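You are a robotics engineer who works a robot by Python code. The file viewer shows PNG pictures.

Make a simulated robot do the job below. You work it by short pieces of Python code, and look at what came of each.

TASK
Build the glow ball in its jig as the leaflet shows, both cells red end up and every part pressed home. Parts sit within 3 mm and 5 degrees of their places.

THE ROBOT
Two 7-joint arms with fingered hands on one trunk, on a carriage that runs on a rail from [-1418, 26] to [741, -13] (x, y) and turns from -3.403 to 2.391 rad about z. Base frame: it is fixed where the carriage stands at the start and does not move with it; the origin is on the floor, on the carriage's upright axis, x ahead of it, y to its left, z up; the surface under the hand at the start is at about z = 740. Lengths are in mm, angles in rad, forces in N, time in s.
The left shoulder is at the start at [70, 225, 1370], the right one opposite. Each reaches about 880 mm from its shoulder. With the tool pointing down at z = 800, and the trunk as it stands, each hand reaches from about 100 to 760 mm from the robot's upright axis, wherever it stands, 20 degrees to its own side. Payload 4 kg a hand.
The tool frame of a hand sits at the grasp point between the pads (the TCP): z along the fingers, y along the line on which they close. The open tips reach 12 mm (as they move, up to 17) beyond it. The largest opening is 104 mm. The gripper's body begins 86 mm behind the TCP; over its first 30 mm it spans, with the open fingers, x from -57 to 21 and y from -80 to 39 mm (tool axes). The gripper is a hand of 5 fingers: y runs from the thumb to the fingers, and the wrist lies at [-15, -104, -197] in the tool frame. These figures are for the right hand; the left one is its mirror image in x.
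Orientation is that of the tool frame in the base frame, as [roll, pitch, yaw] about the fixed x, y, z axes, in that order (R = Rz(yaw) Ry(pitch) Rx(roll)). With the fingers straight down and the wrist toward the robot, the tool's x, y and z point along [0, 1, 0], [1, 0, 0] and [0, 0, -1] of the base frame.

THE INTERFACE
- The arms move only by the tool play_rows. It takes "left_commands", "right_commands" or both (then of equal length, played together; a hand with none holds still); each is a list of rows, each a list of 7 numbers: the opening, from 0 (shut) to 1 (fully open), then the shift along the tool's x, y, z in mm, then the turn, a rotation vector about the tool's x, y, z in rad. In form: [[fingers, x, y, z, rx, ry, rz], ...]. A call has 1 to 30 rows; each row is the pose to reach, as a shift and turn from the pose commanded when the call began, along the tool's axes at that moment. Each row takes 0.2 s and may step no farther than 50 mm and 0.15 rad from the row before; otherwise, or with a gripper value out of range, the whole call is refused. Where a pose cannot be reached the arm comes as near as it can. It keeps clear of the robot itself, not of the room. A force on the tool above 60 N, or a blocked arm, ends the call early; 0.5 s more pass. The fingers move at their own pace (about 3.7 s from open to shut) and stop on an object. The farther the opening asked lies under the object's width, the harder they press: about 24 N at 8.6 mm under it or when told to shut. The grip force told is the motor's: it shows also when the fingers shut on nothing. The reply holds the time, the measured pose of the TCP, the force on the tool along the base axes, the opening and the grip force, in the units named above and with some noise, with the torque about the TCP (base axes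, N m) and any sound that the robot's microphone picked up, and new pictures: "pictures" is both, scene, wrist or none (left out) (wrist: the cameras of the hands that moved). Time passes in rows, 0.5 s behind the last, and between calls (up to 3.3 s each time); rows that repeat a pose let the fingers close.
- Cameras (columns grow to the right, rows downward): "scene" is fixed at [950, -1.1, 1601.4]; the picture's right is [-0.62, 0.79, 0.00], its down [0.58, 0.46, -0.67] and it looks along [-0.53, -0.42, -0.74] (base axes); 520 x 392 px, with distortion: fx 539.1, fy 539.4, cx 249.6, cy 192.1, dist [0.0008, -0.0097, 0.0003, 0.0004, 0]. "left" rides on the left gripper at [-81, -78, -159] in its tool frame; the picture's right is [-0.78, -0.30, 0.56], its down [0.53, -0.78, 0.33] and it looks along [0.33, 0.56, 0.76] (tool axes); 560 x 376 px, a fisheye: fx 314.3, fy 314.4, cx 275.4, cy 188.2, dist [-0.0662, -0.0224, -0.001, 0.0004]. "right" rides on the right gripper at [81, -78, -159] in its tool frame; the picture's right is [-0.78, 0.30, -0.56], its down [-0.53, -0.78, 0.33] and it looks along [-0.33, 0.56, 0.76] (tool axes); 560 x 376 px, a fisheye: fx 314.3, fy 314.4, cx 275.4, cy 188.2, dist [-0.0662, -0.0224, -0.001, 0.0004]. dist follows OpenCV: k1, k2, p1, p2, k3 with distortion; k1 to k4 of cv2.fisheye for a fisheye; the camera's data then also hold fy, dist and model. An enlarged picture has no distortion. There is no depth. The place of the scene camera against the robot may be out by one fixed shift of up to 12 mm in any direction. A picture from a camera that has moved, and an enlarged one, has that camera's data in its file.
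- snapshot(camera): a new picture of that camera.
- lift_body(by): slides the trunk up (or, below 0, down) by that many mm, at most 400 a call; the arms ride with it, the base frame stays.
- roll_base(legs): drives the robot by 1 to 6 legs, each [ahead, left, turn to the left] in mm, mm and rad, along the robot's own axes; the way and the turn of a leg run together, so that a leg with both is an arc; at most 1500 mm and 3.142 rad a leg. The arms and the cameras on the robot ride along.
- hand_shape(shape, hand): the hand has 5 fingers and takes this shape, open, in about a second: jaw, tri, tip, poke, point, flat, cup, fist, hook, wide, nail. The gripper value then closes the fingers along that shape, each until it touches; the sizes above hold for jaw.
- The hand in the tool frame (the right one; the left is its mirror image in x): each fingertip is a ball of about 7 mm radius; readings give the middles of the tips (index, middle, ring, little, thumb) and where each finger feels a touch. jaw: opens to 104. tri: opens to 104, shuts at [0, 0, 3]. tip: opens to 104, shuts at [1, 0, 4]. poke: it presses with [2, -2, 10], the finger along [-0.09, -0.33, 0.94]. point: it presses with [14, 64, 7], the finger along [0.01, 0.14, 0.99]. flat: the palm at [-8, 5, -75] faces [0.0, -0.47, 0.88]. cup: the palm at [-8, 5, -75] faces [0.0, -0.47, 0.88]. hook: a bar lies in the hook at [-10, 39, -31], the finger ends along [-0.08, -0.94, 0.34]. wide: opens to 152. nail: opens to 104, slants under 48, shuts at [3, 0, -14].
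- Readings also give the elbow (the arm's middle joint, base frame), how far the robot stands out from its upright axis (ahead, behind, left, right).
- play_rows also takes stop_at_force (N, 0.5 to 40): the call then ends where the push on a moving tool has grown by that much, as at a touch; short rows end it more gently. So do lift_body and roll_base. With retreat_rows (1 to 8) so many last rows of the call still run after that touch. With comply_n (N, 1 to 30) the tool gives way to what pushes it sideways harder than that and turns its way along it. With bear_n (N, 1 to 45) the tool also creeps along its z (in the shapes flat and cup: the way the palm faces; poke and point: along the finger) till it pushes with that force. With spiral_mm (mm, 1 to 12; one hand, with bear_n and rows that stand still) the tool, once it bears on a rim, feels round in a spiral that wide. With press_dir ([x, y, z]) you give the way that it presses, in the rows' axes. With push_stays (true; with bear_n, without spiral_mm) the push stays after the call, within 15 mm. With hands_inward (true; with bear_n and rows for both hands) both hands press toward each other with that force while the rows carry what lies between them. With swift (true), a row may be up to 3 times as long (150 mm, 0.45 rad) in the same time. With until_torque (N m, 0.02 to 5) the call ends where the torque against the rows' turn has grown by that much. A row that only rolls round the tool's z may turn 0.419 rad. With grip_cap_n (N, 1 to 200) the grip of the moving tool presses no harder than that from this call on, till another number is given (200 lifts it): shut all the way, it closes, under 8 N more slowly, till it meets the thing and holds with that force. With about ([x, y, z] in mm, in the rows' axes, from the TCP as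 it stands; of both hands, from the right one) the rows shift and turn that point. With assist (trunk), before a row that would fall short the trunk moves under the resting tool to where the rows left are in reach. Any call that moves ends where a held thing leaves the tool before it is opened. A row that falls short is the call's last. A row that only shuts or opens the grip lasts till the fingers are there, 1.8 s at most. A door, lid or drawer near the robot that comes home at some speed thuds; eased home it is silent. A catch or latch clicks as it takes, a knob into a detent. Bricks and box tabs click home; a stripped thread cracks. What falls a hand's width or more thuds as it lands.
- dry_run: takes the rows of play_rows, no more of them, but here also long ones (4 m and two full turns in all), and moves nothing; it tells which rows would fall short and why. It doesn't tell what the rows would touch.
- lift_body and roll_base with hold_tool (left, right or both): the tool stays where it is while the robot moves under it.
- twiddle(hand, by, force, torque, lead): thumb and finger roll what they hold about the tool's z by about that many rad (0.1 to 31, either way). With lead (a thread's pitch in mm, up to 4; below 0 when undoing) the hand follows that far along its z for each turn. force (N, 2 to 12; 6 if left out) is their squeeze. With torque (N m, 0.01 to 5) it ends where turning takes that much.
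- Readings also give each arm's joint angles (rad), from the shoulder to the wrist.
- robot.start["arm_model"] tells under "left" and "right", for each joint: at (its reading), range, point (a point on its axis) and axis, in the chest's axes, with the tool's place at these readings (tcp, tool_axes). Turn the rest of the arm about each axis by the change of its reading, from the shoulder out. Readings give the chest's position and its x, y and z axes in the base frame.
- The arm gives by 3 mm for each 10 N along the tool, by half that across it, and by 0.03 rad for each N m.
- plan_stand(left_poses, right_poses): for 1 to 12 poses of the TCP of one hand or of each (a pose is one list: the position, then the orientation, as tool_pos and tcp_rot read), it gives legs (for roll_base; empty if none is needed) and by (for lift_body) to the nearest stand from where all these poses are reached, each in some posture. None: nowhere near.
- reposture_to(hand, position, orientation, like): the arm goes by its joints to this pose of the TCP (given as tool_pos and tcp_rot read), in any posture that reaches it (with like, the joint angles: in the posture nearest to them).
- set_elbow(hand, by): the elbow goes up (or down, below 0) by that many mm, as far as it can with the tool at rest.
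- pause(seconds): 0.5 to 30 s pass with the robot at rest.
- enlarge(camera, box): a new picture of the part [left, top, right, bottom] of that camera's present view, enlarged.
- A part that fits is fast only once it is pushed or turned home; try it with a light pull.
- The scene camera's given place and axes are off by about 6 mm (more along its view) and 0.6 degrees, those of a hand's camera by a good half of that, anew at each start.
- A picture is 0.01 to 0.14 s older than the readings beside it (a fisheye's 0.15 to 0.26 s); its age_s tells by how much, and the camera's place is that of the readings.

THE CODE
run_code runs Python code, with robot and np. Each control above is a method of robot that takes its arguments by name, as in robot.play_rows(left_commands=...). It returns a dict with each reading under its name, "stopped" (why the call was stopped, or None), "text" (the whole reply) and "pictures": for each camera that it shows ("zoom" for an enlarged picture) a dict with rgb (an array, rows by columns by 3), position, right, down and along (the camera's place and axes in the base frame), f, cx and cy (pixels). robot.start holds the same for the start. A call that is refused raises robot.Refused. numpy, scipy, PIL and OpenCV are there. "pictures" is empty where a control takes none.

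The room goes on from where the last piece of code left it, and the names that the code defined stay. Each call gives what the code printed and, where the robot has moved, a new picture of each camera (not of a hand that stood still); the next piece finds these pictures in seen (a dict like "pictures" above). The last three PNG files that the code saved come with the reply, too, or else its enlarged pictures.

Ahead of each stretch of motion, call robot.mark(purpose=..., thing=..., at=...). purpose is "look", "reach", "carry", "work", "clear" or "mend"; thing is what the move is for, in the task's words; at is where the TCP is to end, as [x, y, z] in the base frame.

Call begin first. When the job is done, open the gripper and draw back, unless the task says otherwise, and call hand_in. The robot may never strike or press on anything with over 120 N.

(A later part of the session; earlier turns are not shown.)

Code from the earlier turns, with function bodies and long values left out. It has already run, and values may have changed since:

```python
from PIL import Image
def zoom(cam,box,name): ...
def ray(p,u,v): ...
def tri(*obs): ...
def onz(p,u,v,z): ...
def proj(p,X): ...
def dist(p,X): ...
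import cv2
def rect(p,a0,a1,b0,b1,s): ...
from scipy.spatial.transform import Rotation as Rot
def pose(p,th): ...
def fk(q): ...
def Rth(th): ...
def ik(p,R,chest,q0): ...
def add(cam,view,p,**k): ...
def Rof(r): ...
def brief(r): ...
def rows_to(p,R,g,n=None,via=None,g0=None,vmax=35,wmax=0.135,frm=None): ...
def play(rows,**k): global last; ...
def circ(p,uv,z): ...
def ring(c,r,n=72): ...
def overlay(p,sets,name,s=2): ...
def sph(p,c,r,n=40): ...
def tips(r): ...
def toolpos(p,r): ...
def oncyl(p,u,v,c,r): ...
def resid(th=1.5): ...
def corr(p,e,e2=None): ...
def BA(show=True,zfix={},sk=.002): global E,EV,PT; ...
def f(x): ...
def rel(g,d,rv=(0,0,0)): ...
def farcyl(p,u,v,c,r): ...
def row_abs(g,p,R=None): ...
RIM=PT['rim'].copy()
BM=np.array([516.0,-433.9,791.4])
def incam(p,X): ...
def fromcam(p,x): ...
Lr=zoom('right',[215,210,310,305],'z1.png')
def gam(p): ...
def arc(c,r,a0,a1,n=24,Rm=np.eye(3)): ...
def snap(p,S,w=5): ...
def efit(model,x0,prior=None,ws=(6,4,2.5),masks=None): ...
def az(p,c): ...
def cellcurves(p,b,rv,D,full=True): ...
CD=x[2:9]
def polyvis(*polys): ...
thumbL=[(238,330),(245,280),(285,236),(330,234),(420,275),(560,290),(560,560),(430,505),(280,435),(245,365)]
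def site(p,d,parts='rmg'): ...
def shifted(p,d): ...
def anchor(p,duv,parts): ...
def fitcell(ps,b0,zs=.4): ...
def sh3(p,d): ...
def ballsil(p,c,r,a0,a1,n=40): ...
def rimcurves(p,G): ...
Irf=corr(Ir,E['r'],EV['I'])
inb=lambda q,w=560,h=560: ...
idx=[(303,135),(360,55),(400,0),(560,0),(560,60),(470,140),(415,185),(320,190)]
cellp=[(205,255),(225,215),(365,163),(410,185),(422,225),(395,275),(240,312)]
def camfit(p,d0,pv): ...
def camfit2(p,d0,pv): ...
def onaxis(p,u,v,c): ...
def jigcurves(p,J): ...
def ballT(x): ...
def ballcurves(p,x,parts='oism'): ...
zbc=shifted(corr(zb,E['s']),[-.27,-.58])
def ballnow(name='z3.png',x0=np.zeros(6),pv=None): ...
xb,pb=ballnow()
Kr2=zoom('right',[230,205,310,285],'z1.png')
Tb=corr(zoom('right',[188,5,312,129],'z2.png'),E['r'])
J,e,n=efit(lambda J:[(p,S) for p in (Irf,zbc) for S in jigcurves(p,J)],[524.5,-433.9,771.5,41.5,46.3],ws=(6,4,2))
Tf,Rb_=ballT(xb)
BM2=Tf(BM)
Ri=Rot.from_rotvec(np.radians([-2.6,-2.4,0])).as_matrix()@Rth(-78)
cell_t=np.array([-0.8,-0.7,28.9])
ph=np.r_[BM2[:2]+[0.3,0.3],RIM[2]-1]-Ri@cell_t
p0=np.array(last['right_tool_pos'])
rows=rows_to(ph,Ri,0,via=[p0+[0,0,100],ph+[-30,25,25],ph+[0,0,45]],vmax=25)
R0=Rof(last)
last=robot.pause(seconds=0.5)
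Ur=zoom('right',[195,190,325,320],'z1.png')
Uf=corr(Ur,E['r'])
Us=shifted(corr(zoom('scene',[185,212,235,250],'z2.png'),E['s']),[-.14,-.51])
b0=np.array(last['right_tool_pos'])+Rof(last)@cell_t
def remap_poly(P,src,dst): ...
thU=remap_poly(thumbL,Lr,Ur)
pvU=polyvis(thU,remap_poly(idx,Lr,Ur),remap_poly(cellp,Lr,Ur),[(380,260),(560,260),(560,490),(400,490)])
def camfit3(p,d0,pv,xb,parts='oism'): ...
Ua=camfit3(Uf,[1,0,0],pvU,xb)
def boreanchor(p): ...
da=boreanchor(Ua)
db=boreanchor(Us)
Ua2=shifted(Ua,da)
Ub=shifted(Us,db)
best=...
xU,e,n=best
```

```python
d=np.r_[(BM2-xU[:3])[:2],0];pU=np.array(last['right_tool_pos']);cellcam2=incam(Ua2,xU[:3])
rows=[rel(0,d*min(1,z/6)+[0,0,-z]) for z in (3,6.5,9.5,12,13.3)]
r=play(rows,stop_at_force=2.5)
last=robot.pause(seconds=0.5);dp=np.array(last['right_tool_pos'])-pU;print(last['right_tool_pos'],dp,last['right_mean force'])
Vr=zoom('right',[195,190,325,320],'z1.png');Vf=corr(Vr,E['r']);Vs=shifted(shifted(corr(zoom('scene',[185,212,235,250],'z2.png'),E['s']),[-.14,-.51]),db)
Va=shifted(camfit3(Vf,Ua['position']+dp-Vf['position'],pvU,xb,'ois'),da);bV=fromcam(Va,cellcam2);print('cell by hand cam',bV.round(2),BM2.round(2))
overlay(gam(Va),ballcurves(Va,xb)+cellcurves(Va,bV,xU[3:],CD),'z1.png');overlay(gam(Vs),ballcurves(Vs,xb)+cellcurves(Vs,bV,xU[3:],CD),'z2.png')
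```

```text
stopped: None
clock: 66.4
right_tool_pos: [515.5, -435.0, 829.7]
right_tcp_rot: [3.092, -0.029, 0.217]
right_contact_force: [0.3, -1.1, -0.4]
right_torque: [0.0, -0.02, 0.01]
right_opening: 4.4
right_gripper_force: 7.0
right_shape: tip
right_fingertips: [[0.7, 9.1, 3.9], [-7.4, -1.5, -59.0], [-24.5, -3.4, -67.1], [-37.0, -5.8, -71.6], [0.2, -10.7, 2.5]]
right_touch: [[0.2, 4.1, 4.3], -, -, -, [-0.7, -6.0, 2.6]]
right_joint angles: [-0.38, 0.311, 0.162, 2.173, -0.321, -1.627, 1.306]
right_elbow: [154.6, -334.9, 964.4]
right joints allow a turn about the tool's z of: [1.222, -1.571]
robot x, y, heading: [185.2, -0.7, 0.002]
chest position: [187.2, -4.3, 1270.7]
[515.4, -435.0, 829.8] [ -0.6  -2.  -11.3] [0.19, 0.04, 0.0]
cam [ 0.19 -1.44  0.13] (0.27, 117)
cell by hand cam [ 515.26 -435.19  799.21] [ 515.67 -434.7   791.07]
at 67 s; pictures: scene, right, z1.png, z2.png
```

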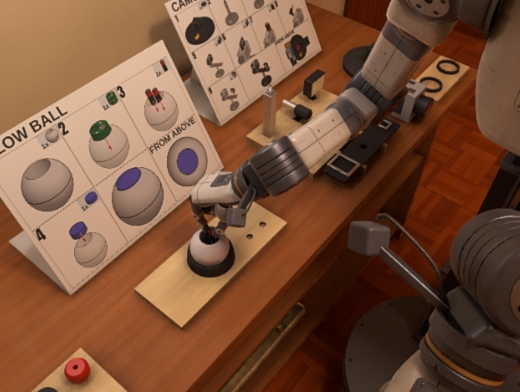

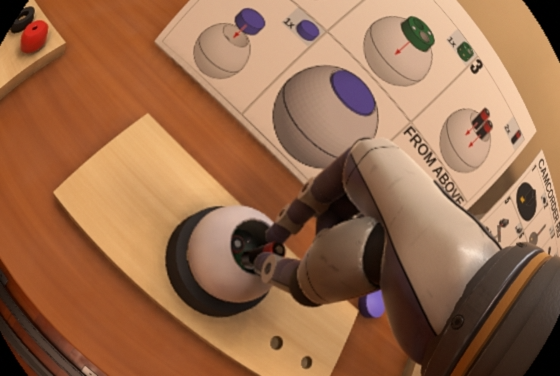

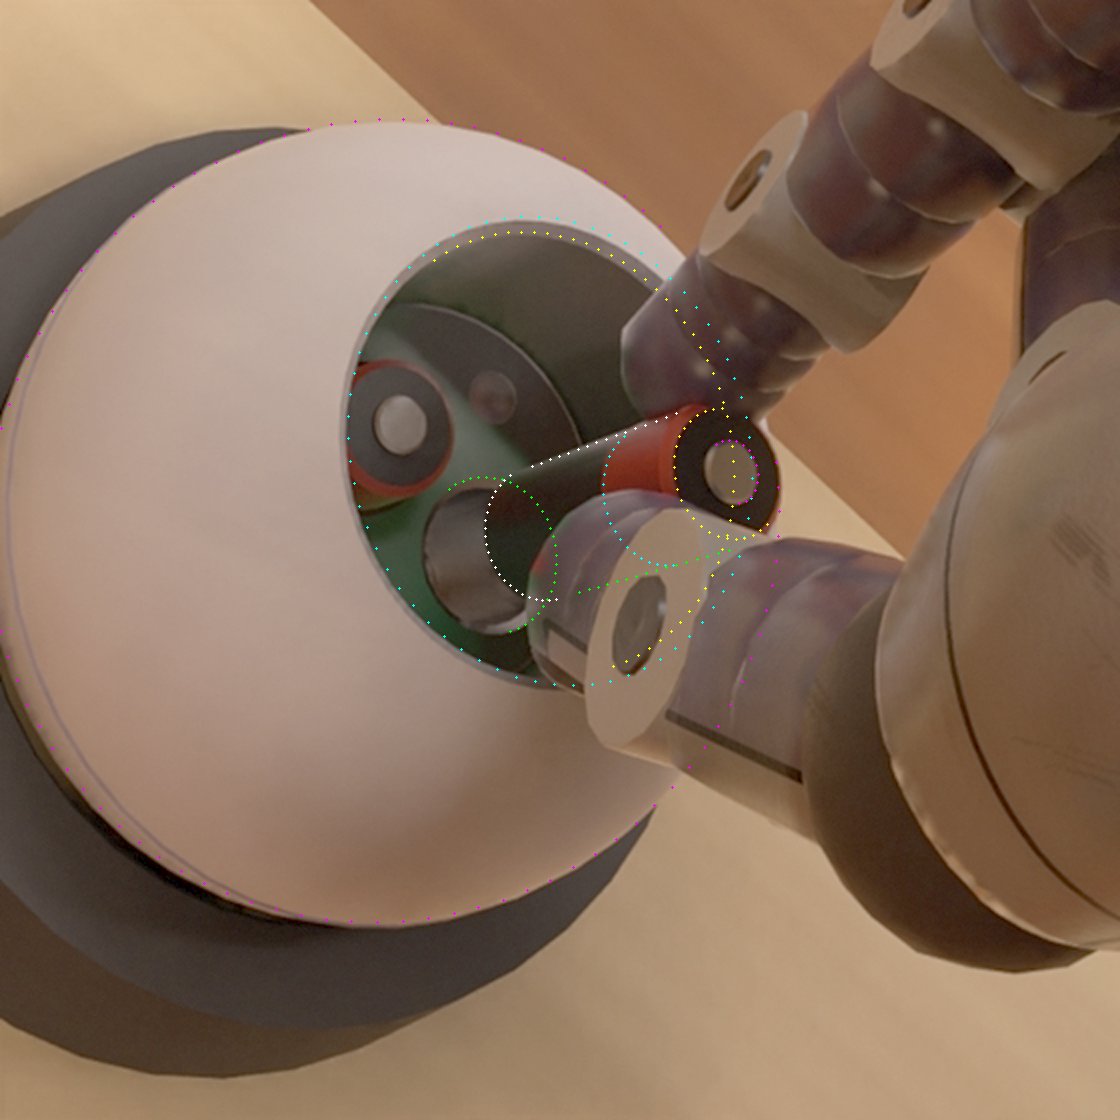

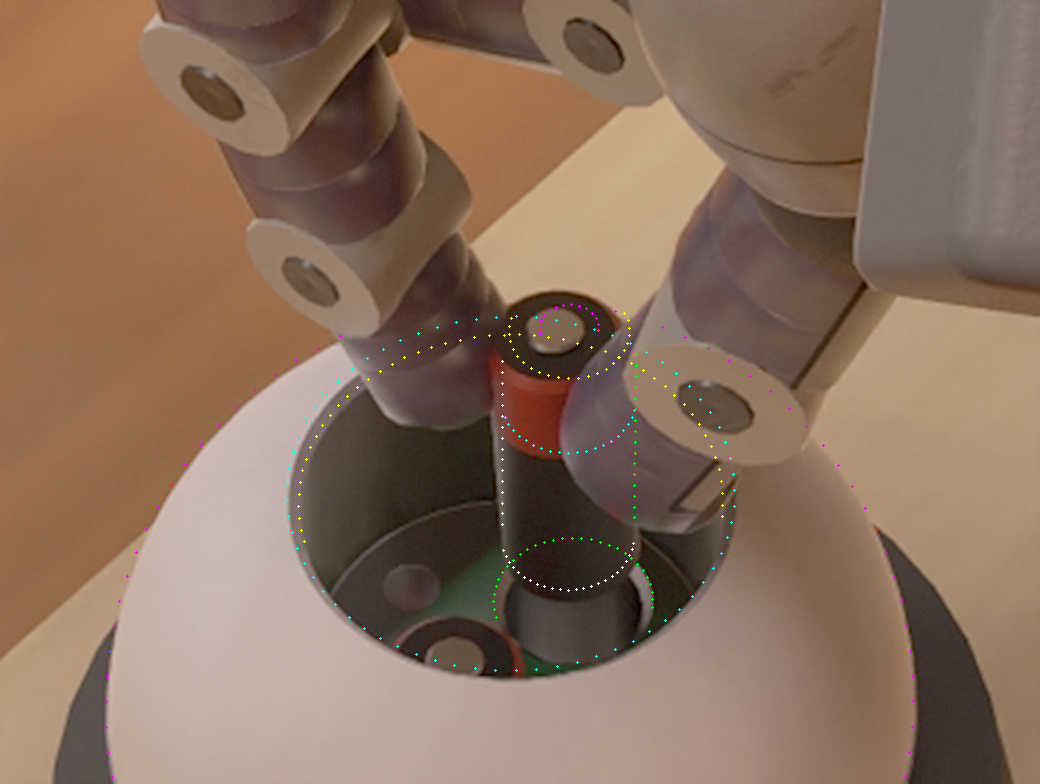

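```python
def gam2(a,g=.4): return (255*np.clip(a/255.*1.6,0,1)**g).astype(np.uint8)
def crop(p,b,s): return cv2.resize(gam2(p['rgb'][b[1]:b[3],b[0]:b[2]],.55),None,fx=s,fy=s,interpolation=cv2.INTER_CUBIC)
Image.fromarray(np.vstack([crop(Ur,(190,185,410,335),4),crop(Vr,(190,185,410,335),4)])).save('z1.png')
Image.fromarray(np.hstack([crop(Us,(200,90,370,340),3.5),crop(Vs,(200,90,370,340),3.5)])).save('z2.png')
```

```text
at 67 s; pictures: z1.png, z2.png
```

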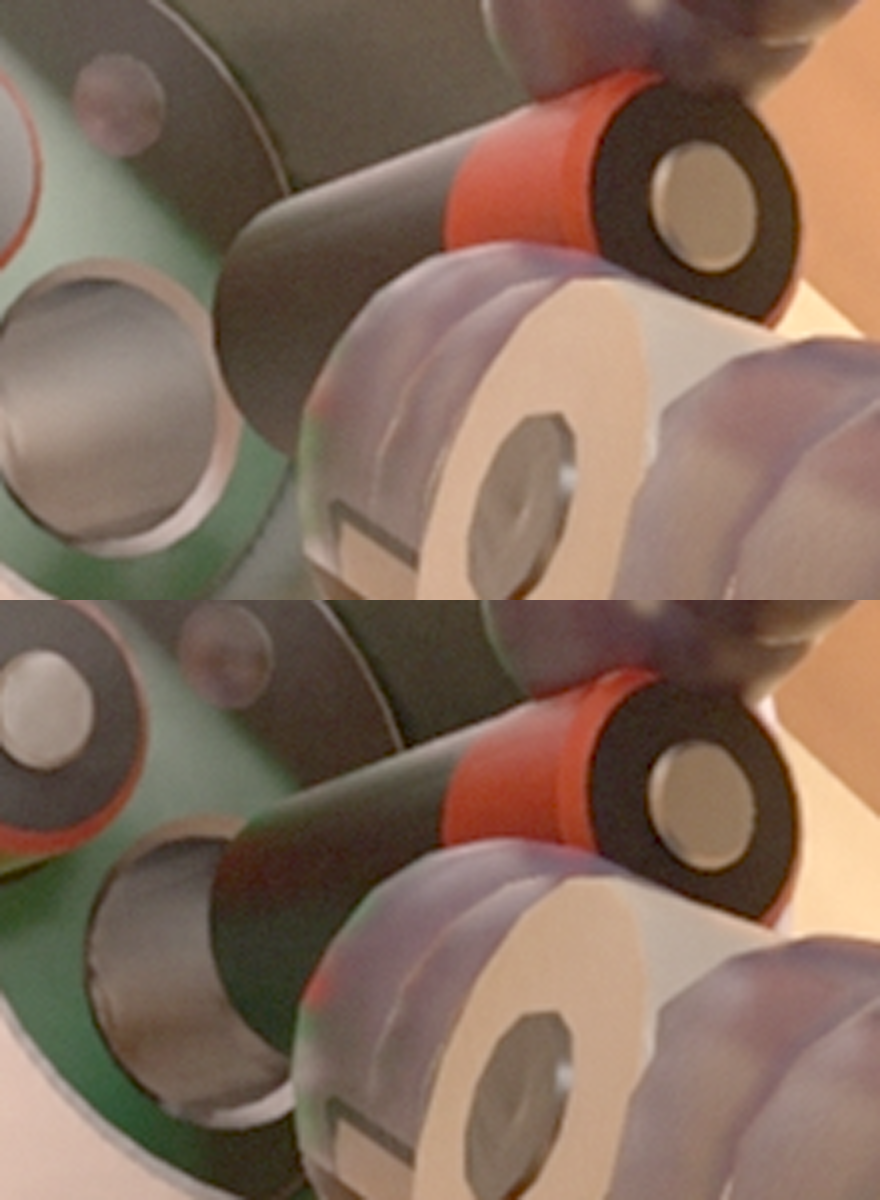

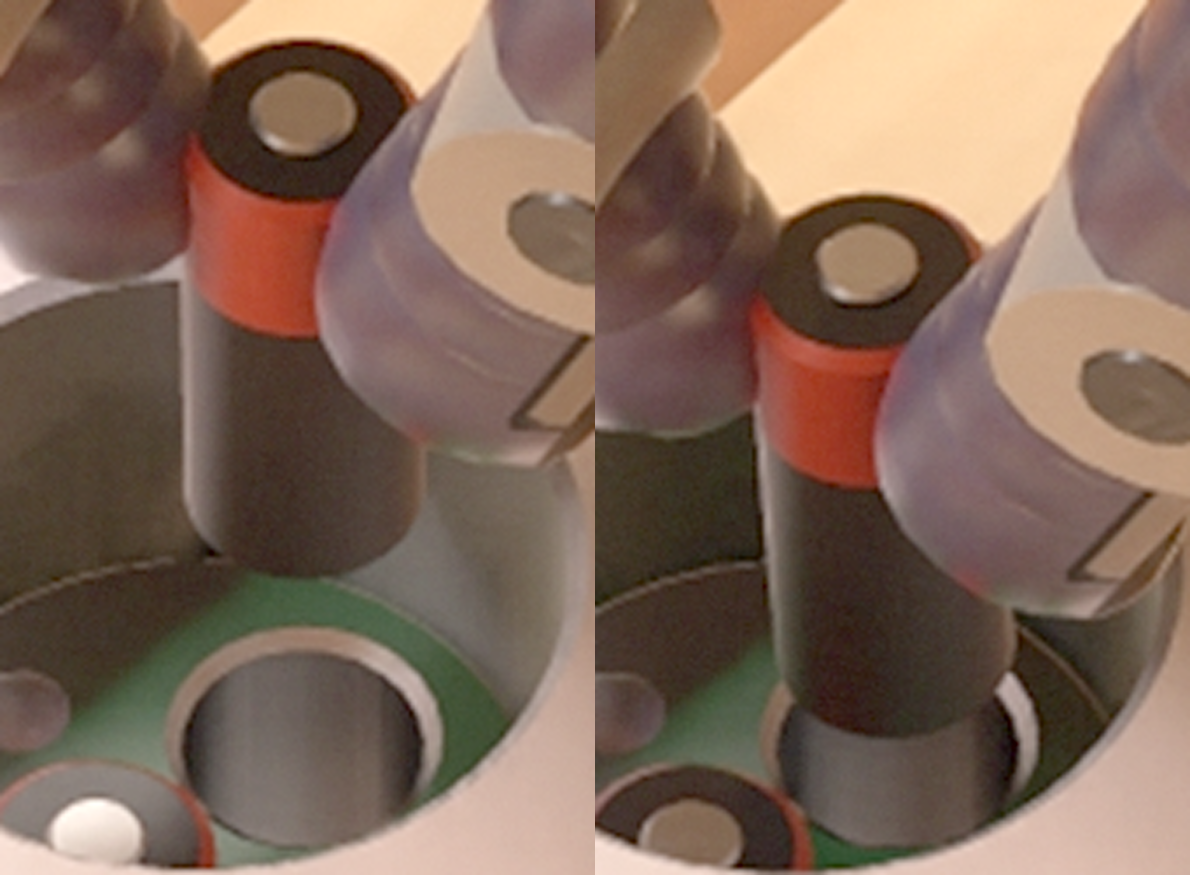

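```python
pvVs=polyvis([(276,215),(290,180),(340,100),(440,100),(410,235),(350,272),(298,258)],[(160,160),(220,100),(250,150),(243,215),(190,220)])
def fitbest(ps,b0,t0,zs=.05):
    best=None
    for dx,dy in((0,0),(.7,-.7),(-.7,.7),(.7,.7),(-.7,-.7)):
        for t in (t0,(0,0)):
            x,e,n=efit(lambda x:[(p,S) for p in ps for S in cellcurves(p,x[:3],x[3:5],CD)],[b0[0]+dx,b0[1]+dy,b0[2],*t],prior=lambda x:[(x[2]-b0[2])/zs]*20,ws=(5,3,2))
            if best is None or n-20*e>best[2]-20*best[1]:best=(x,e,n)
    x,e,n=best;print(' cell',x[:3].round(2),np.degrees(x[3:]).round(2),e,n);return x
Vs['vis']=pvVs;Va['vis']=polyvis(thU)
xs=fitbest([Vs],bV,xU[3:]);xh=fitbest([Va],bV,xU[3:])
ims=[]
for i in range(2):
    last=robot.pause(seconds=0.5);print(last['right_tool_pos'],last['right_opening'],last['right_gripper_force'],last['right_touch'],last['right_mean force'])
    Wf=corr(zoom('right',[195,190,325,320],'z1.png'),E['r']);Ws=shifted(shifted(corr(zoom('scene',[185,212,235,250],'z2.png'),E['s']),[-.14,-.51]),db);Ws['vis']=pvVs
    Wa=shifted(camfit3(Wf,Va['position']-Wf['position'],pvU,xb,'ois'),da);Wa['vis']=polyvis(thU)
    xs=fitbest([Ws],bV,xU[3:]);xh=fitbest([Wa],bV,xU[3:]);ims.append((Wa,Ws))
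Image.fromarray(np.vstack([crop(a,(190,185,410,335),3) for a,b in ims])).save('z1.png')
Image.fromarray(np.hstack([crop(b,(200,90,370,340),3) for a,b in ims])).save('z2.png')
```

```text
cell [ 516.33 -434.04  799.21] [ 1.89 -2.5 ] 0.18 90
 cell [ 515.42 -435.1   799.21] [-1.75 -2.69] 0.21 90
[515.5, -435.0, 829.8] 5.3 7.1 [[1.9, 6.3, 4.2], None, None, None, [1.0, -4.4, 3.3]] [0.09, -0.01, 0.19]
cam [ 0.09 -1.41  0.15] (0.26, 117)
 cell [ 516.33 -433.87  799.21] [ 2.38 -2.38] 0.18 87
 cell [ 516.42 -434.11  799.21] [ 2.   -2.82] 0.22 88
[515.5, -435.0, 829.9] 5.2 7.2 [[0.0, 5.2, 4.1], None, None, None, [0.4, -4.8, 2.7]] [0.17, 0.11, -0.02]
cam [ 0.11 -1.41  0.19] (0.31, 116)
 cell [ 516.23 -434.08  799.21] [ 1.96 -2.43] 0.19 90
 cell [ 516.43 -434.23  799.21] [ 1.82 -2.85] 0.18 85
at 68 s; pictures: scene, z1.png, z2.png
```

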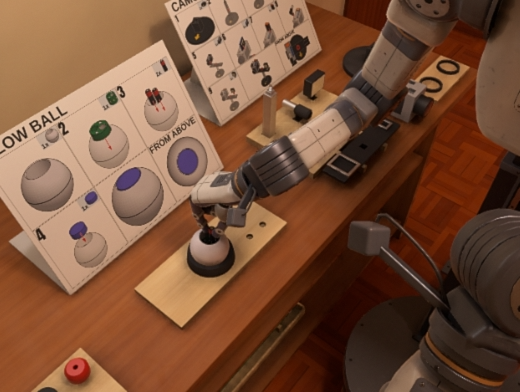

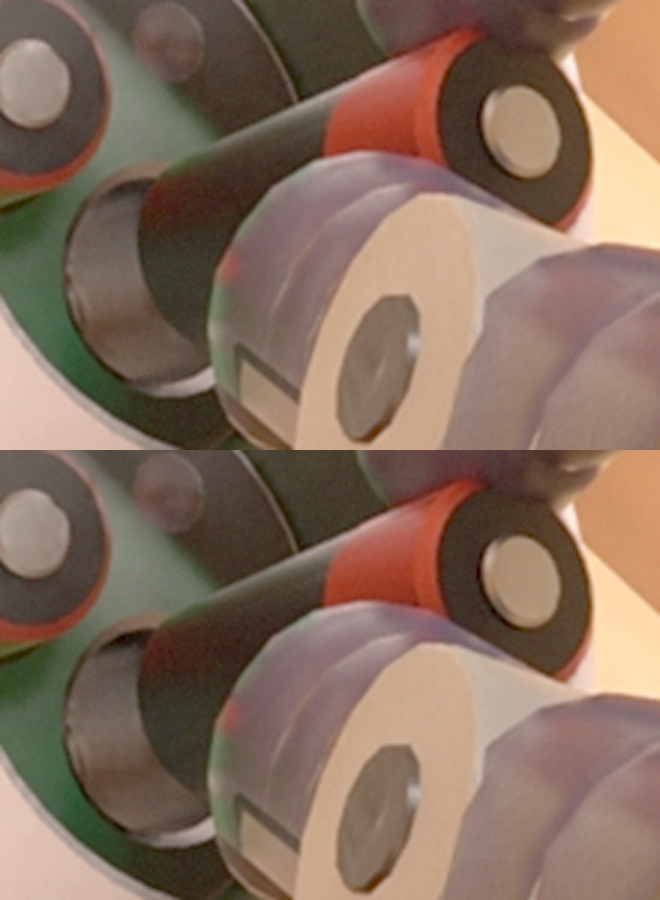

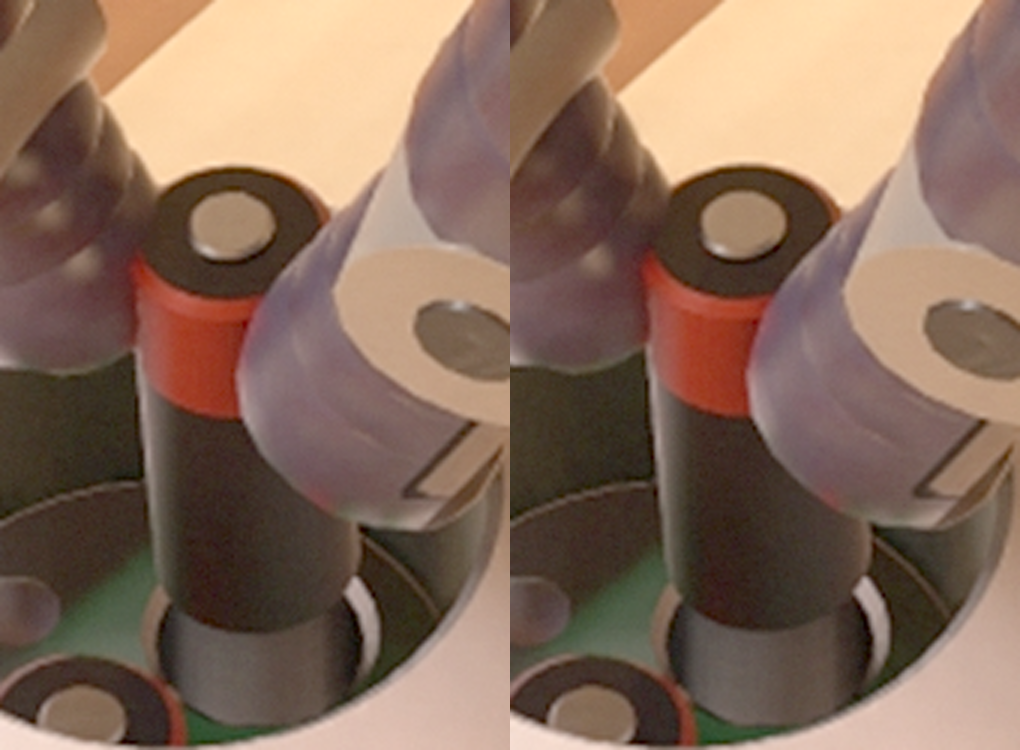

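```python
rv=np.radians([-3.0,0.4,0]);d=np.array([-0.65,-0.55,0])+np.cross(rv,[0,0,29])
pW=np.array(last['right_tool_pos']);cellcam2=incam(Wa,xh[:3])
r=play([rel(0,d*s,rv*s) for s in (.5,1)],stop_at_force=2.5)
last=robot.pause(seconds=0.5);print(last['right_mean force'])
Wf=corr(zoom('right',[195,190,325,320],'z1.png'),E['r']);Ws=shifted(shifted(corr(zoom('scene',[185,212,235,250],'z2.png'),E['s']),[-.14,-.51]),db);Ws['vis']=pvVs
Wa=shifted(camfit3(Wf,[0,-.5,0],pvU,xb,'ois'),da);Wa['vis']=polyvis(thU);bW=fromcam(Wa,cellcam2);print(bW.round(2),BM2.round(2))
xs=fitbest([Ws],bW,xU[3:]);xh=fitbest([Wa],bW,xU[3:])
overlay(gam(Wa),ballcurves(Wa,xb)+cellcurves(Wa,xh[:3],xh[3:],CD),'z1.png');overlay(gam(Ws),ballcurves(Ws,xb)+cellcurves(Ws,xs[:3],xs[3:],CD),'z2.png')
```

```text
stopped: None
clock: 68.9
right_tool_pos: [514.4, -433.0, 829.3]
right_tcp_rot: [3.042, -0.009, 0.212]
right_contact_force: [0.8, -0.6, 1.0]
right_torque: [0.01, 0.02, -0.02]
right_opening: 4.7
right_gripper_force: 6.9
right_shape: tip
right_fingertips: [[1.7, 9.8, 5.0], [-7.4, -1.5, -59.0], [-24.5, -3.4, -67.1], [-37.0, -5.8, -71.6], [0.7, -10.7, 2.9]]
right_touch: [[0.3, 6.4, 4.0], -, -, -, [0.2, -5.8, 3.3]]
right_joint angles: [-0.375, 0.305, 0.12, 2.164, -0.403, -1.635, 1.326]
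right_elbow: [159.4, -334.4, 961.9]
right joints allow a turn about the tool's z of: [1.222, -1.571]
robot x, y, heading: [185.2, -0.7, 0.002]
chest position: [187.1, -4.3, 1270.7]
[-0.24, 0.29, 0.15]
cam [-0.16 -1.03 -1.01] (0.26, 114)
[ 516.29 -435.04  799.11] [ 515.67 -434.7   791.07]
 cell [ 515.42 -434.87  799.11] [-2.01 -1.82] 0.24 87
 cell [ 515.32 -434.99  799.11] [-2.02 -1.91] 0.3 88
at 69 s; pictures: scene, right, z1.png, z2.png
```

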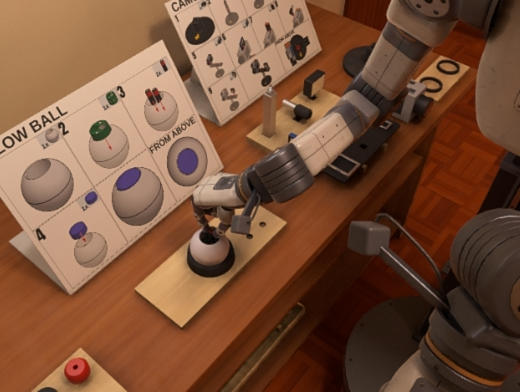

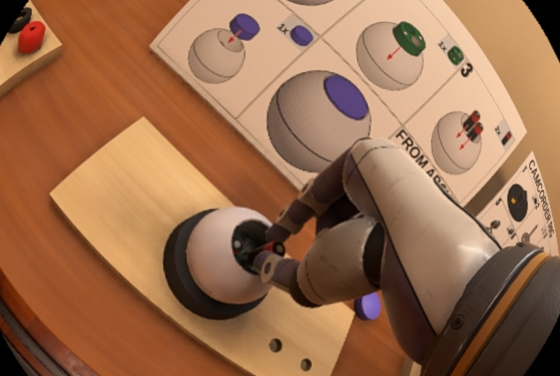

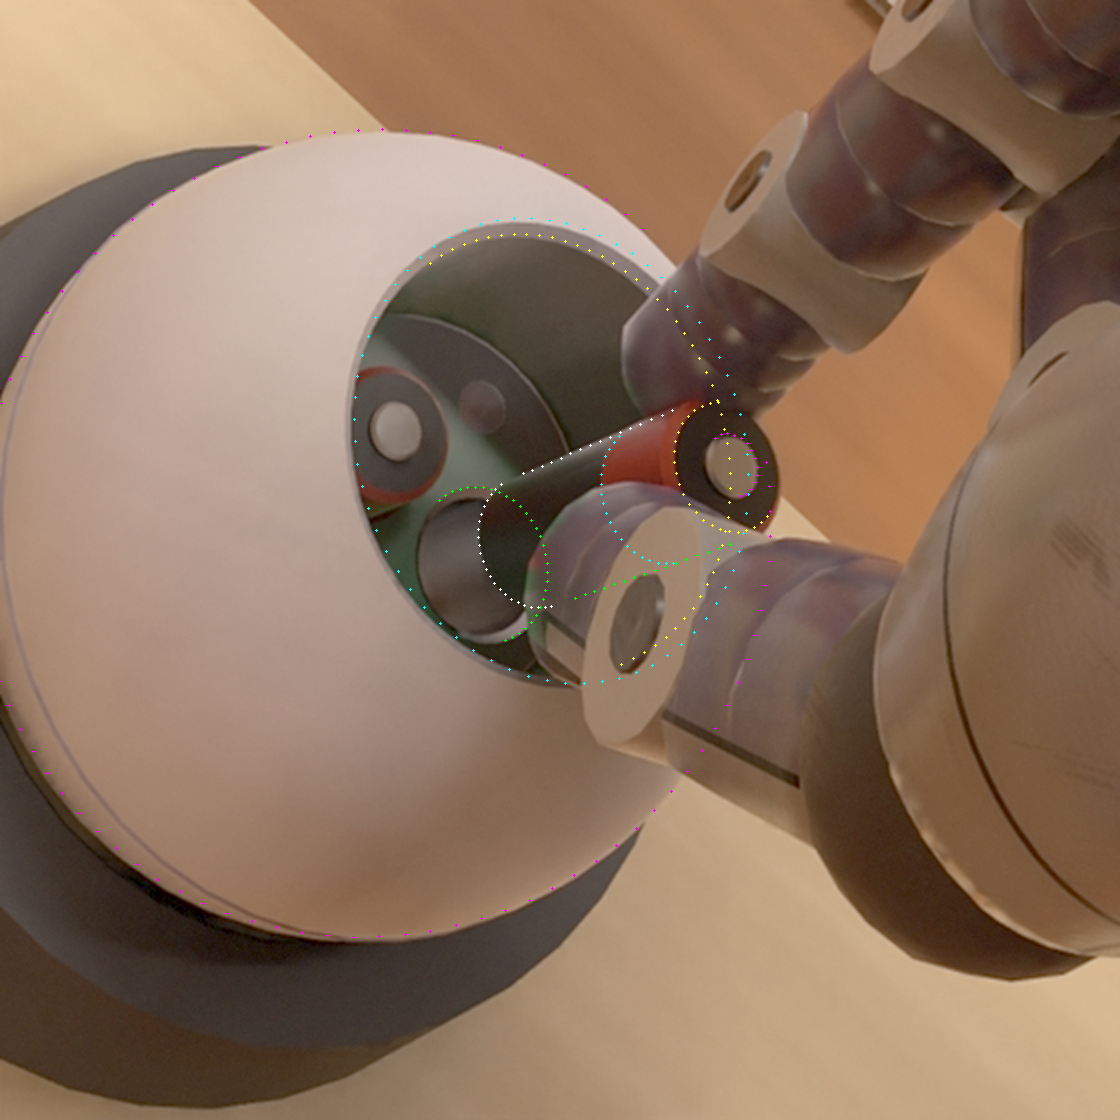

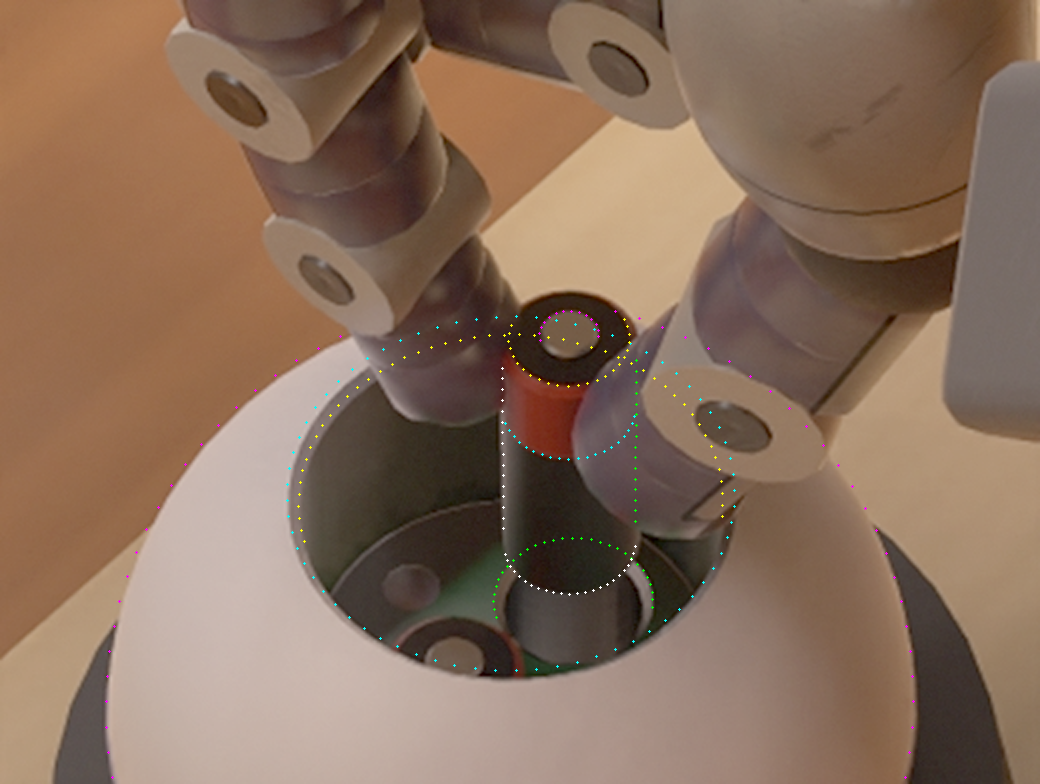

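```python
robot.mark(purpose='clear',thing='second cell',at=[514.5,-433,850])
r=play([rel(.17,[0,0,z]) for z in (1,1.5,2.2,4,10,17,21)])
Xr=zoom('right',[195,190,325,320],'z1.png');Xs=shifted(corr(zoom('scene',[185,212,235,250],'z2.png'),E['s']),[-.14,-.51])
```

```text
stopped: None
clock: 71.1
right_tool_pos: [516.0, -433.2, 850.2]
right_tcp_rot: [3.042, -0.009, 0.212]
right_contact_force: [-0.6, -0.1, 0.0]
right_torque: [0.05, 0.02, 0.02]
right_opening: 18.0
right_gripper_force: 0.0
right_shape: tip
right_fingertips: [[-0.2, 16.2, 4.7], [-8.7, -4.7, -48.0], [-24.9, -7.3, -54.5], [-35.7, -8.2, -62.4], [1.1, -16.9, 2.5]]
right_joint angles: [-0.365, 0.325, 0.129, 2.218, -0.384, -1.698, 1.3]
right_elbow: [161.2, -337.6, 965.9]
right joints allow a turn about the tool's z of: [1.047, -1.571]
robot x, y, heading: [185.2, -0.7, 0.002]
chest position: [187.2, -4.2, 1271.3]
at 71 s; pictures: scene, right, z1.png, z2.png
```

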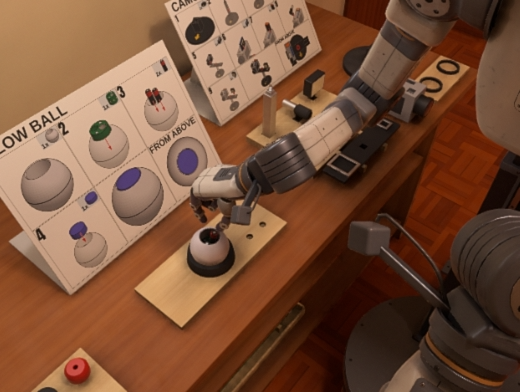

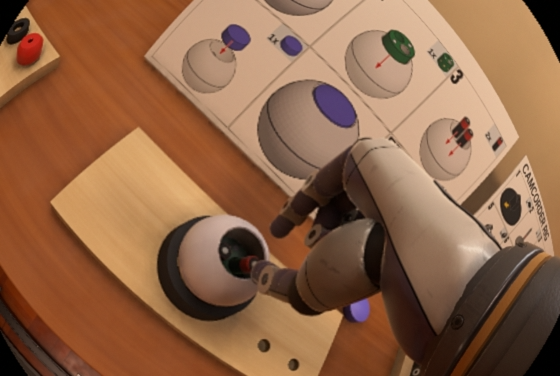

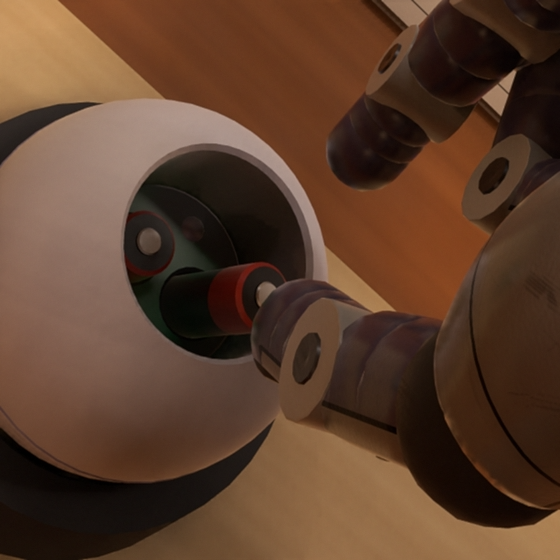

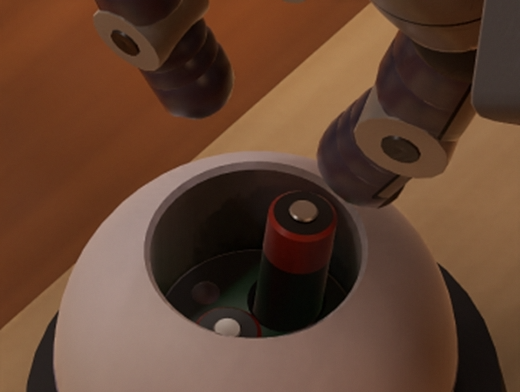

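```python
robot.mark(purpose='work',thing='second cell',at=[515,-434,810])
last=robot.hand_shape(shape='poke',hand='right');print(last['right_tool_pos'],last['right_tcp_rot'])
Yr=zoom('right',[175,205,295,325],'z1.png');Yf=corr(Yr,E['r']);Ys=shifted(shifted(corr(zoom('scene',[185,212,235,250],'z2.png'),E['s']),[-.14,-.51]),db)
pvY=polyvis([(340,0),(340,170),(380,230),(460,270),(560,300),(560,0)])
Ya=shifted(camfit3(Yf,[0,0,0],pvY,xb,'ois'),da)
overlay(gam(Ya),ballcurves(Ya,xb),'z1.png');overlay(gam(Ys),ballcurves(Ys,xb),'z2.png')
```

```text
[516.1, -433.2, 850.1] [3.04, -0.011, 0.215]
cam [ 1.   -0.88  0.09] (0.77, 83)
at 73 s; pictures: scene, right, z1.png, z2.png
```

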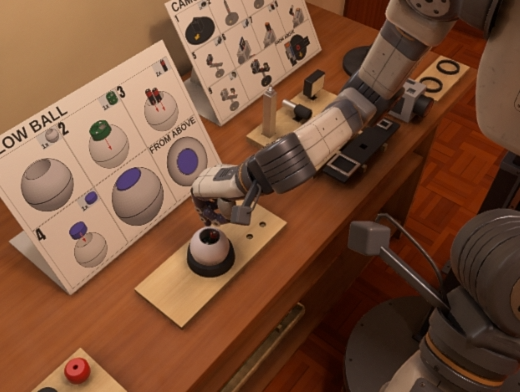

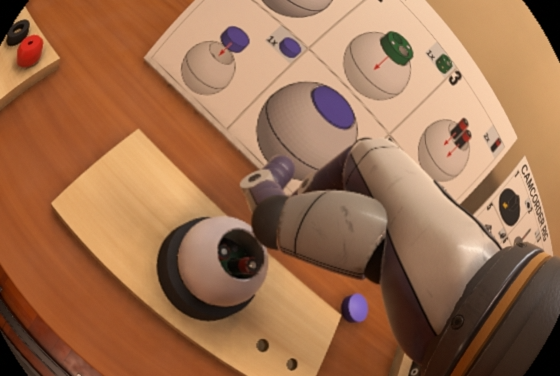

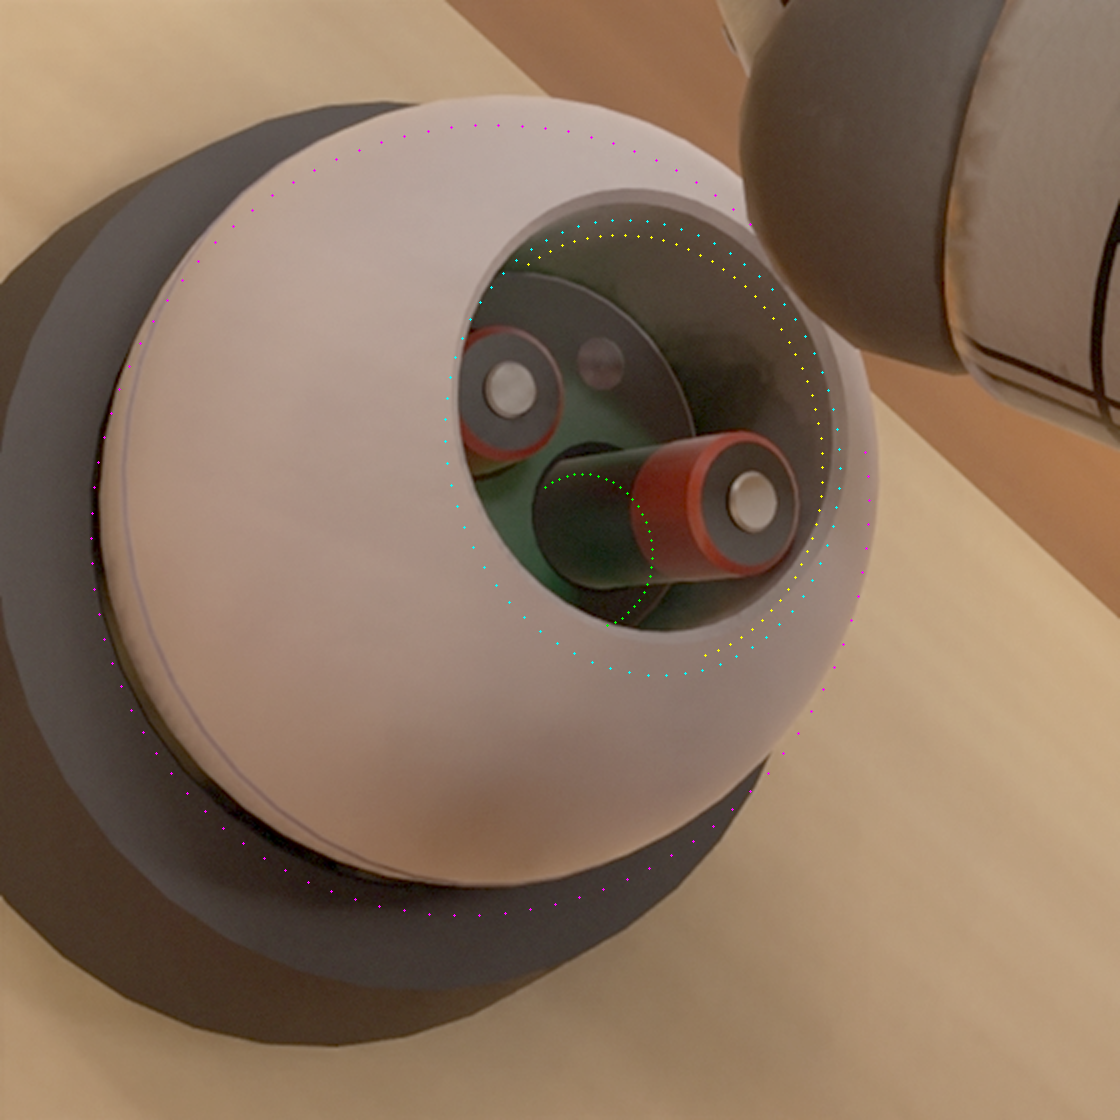

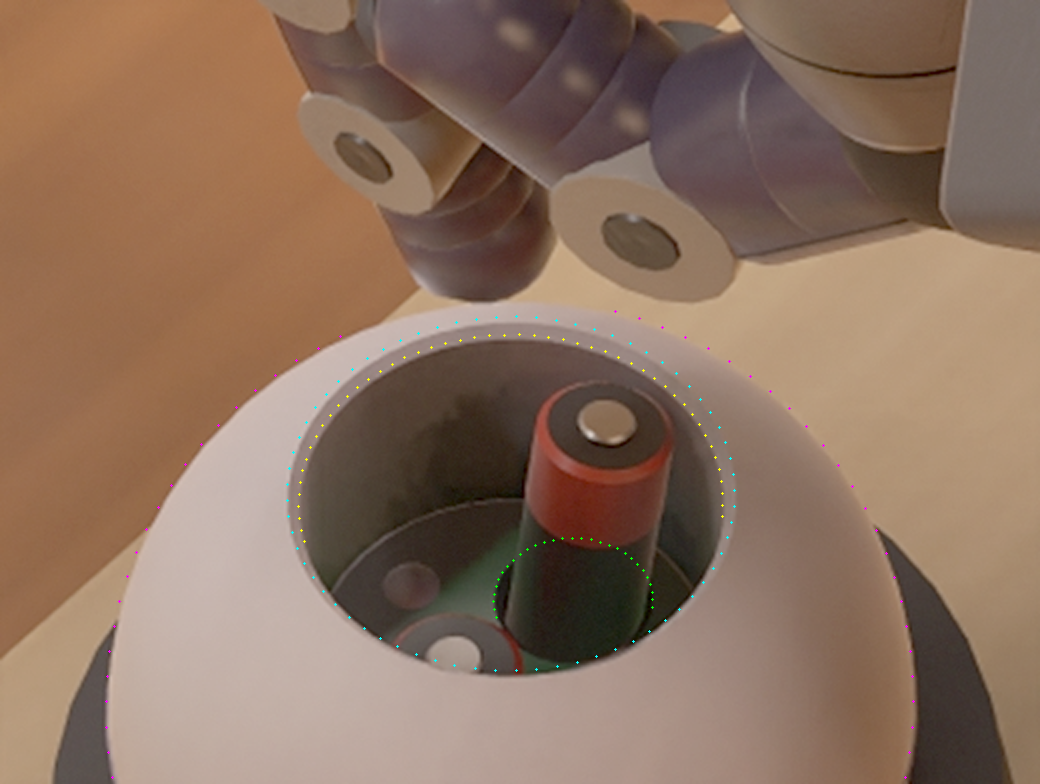

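```python
c0=Tf(RIM);d0=c0-onz(Ya,*(proj(Ya,c0)+[3.5,-16]),c0[2]);d0=d0+[1,-.88,0];print(d0)
Ya=shifted(camfit3(Yf,d0,pvY,xb,'ois'),da)
print(tri((Ya,377,250.5),(Ys,303.5,210)))
for p,uv in((Ya,(377,250.5)),(Ys,(303.5,210))): print([onz(p,*uv,z).round(1) for z in (818,819,820)])
Ya['vis']=lambda q:(q[:,0]>300);Ys['vis']=lambda q:(q[:,1]<305)
best=None
for z in (818,819,820):
    t=onz(Ys,303.5,210,z);u=(t-BM2)/np.linalg.norm(t-BM2);b=t-30*u
    x,e,n=efit(lambda x:[(p,S) for p in (Ya,Ys) for S in cellcurves(p,x[:3],x[3:5],CD)[1:]],[*b,-u[1],u[0]],ws=(4,3,2));print(x[:3].round(2),np.degrees(x[3:]).round(1),e,n,'top',(x[:3]+30*Rot.from_rotvec([*x[3:],0]).apply([0,0,1])).round(2))
overlay(gam(Ya),ballcurves(Ya,xb)+cellcurves(Ya,x[:3],x[3:],CD),'z1.png')
print('axis top would be',(BM2+27*Rb_[:,2]).round(2),'rim centre',c0.round(2))
```

```text
[-0.00866904  1.93943959  0.        ]
cam [-0.37  1.37 -2.03] (0.25, 143)
(array([ 511.1, -433.2,  814. ]), [0.0, 0.0])
[array([ 512.5, -430.9,  818. ]), array([ 512.8, -430.3,  819. ]), array([ 513.2, -429.7,  820. ])]
[array([ 513.3, -431. ,  818. ]), array([ 513.9, -430.4,  819. ]), array([ 514.4, -429.9,  820. ])]
[ 516.32 -434.52  784.43] [-2.6 -9.8] 0.17 125 top [ 511.21 -433.17  813.96]
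[ 516.35 -434.54  784.46] [-2.6 -9.8] 0.21 133 top [ 511.22 -433.16  813.98]
[ 517.6  -433.14  787.2 ] [-2.8 -9.3] 0.24 111 top [ 512.75 -431.67  816.77]
axis top would be [ 514.65 -433.7   818.03] rim centre [ 523.28 -433.7   815.73]
at 73 s; pictures: z1.png
```

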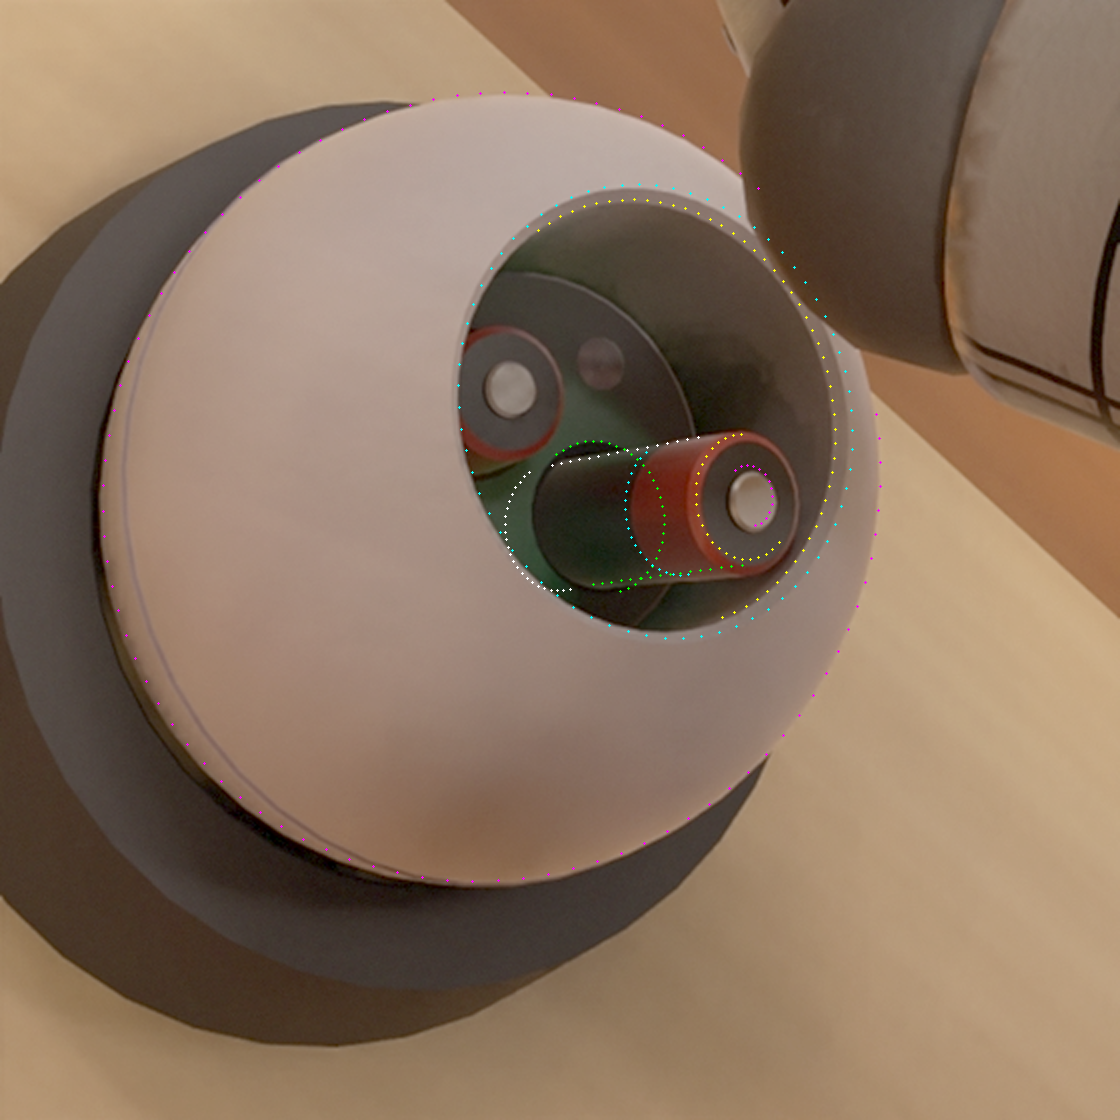

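```python
TIP=np.array([1.9,0.7,3.2])
Rq2=Rot.from_rotvec(np.radians([-9,0,0])).as_matrix()@Rth(-75)
print('finger up dir',(-Rq2@[-0.09,-0.33,0.94]).round(2))
ph=np.array([511.0,-433.1,828])-Rq2@TIP
r=play(rows_to(ph,Rq2,0,n=4))
T=tips(last);print(T[0].round(1))
Qs=shifted(shifted(corr(zoom('scene',[185,212,235,250],'z2.png'),E['s']),[-.14,-.51]),db);Qr=zoom('right',[195,190,325,320],'z3.png');Qf=corr(Qr,E['r'])
line=np.array([[511.2,-433.2,814+k] for k in range(15)])
overlay(gam(Qs),[sph(Qs,T[0],7),line],'z2.png');overlay(gam(Qf),[sph(Qf,T[0],7),line],'z3.png')
```

```text
finger up dir [ 0.17 -0.14  0.97]
stopped: None
clock: 73.9
right_tool_pos: [507.1, -432.6, 832.1]
right_tcp_rot: [2.995, 0.036, 0.26]
right_contact_force: [-0.8, 0.4, 0.1]
right_torque: [0.0, -0.02, -0.01]
right_opening: 0.1
right_gripper_force: 0.0
right_shape: poke
right_fingertips: [[2.0, 0.8, 3.4], [-9.0, -3.3, -46.2], [-25.6, -6.8, -55.5], [-36.7, -8.9, -60.9], [6.3, -3.3, -41.7]]
right_joint angles: [-0.401, 0.33, 0.077, 2.176, -0.452, -1.641, 1.314]
right_elbow: [148.8, -340.5, 967.3]
right joints allow a turn about the tool's z of: [1.222, -1.571]
robot x, y, heading: [185.2, -0.7, 0.002]
chest position: [187.2, -4.2, 1271.3]
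[ 509.2 -433.4  828.8]
at 74 s; pictures: scene, right, z2.png, z3.png
```

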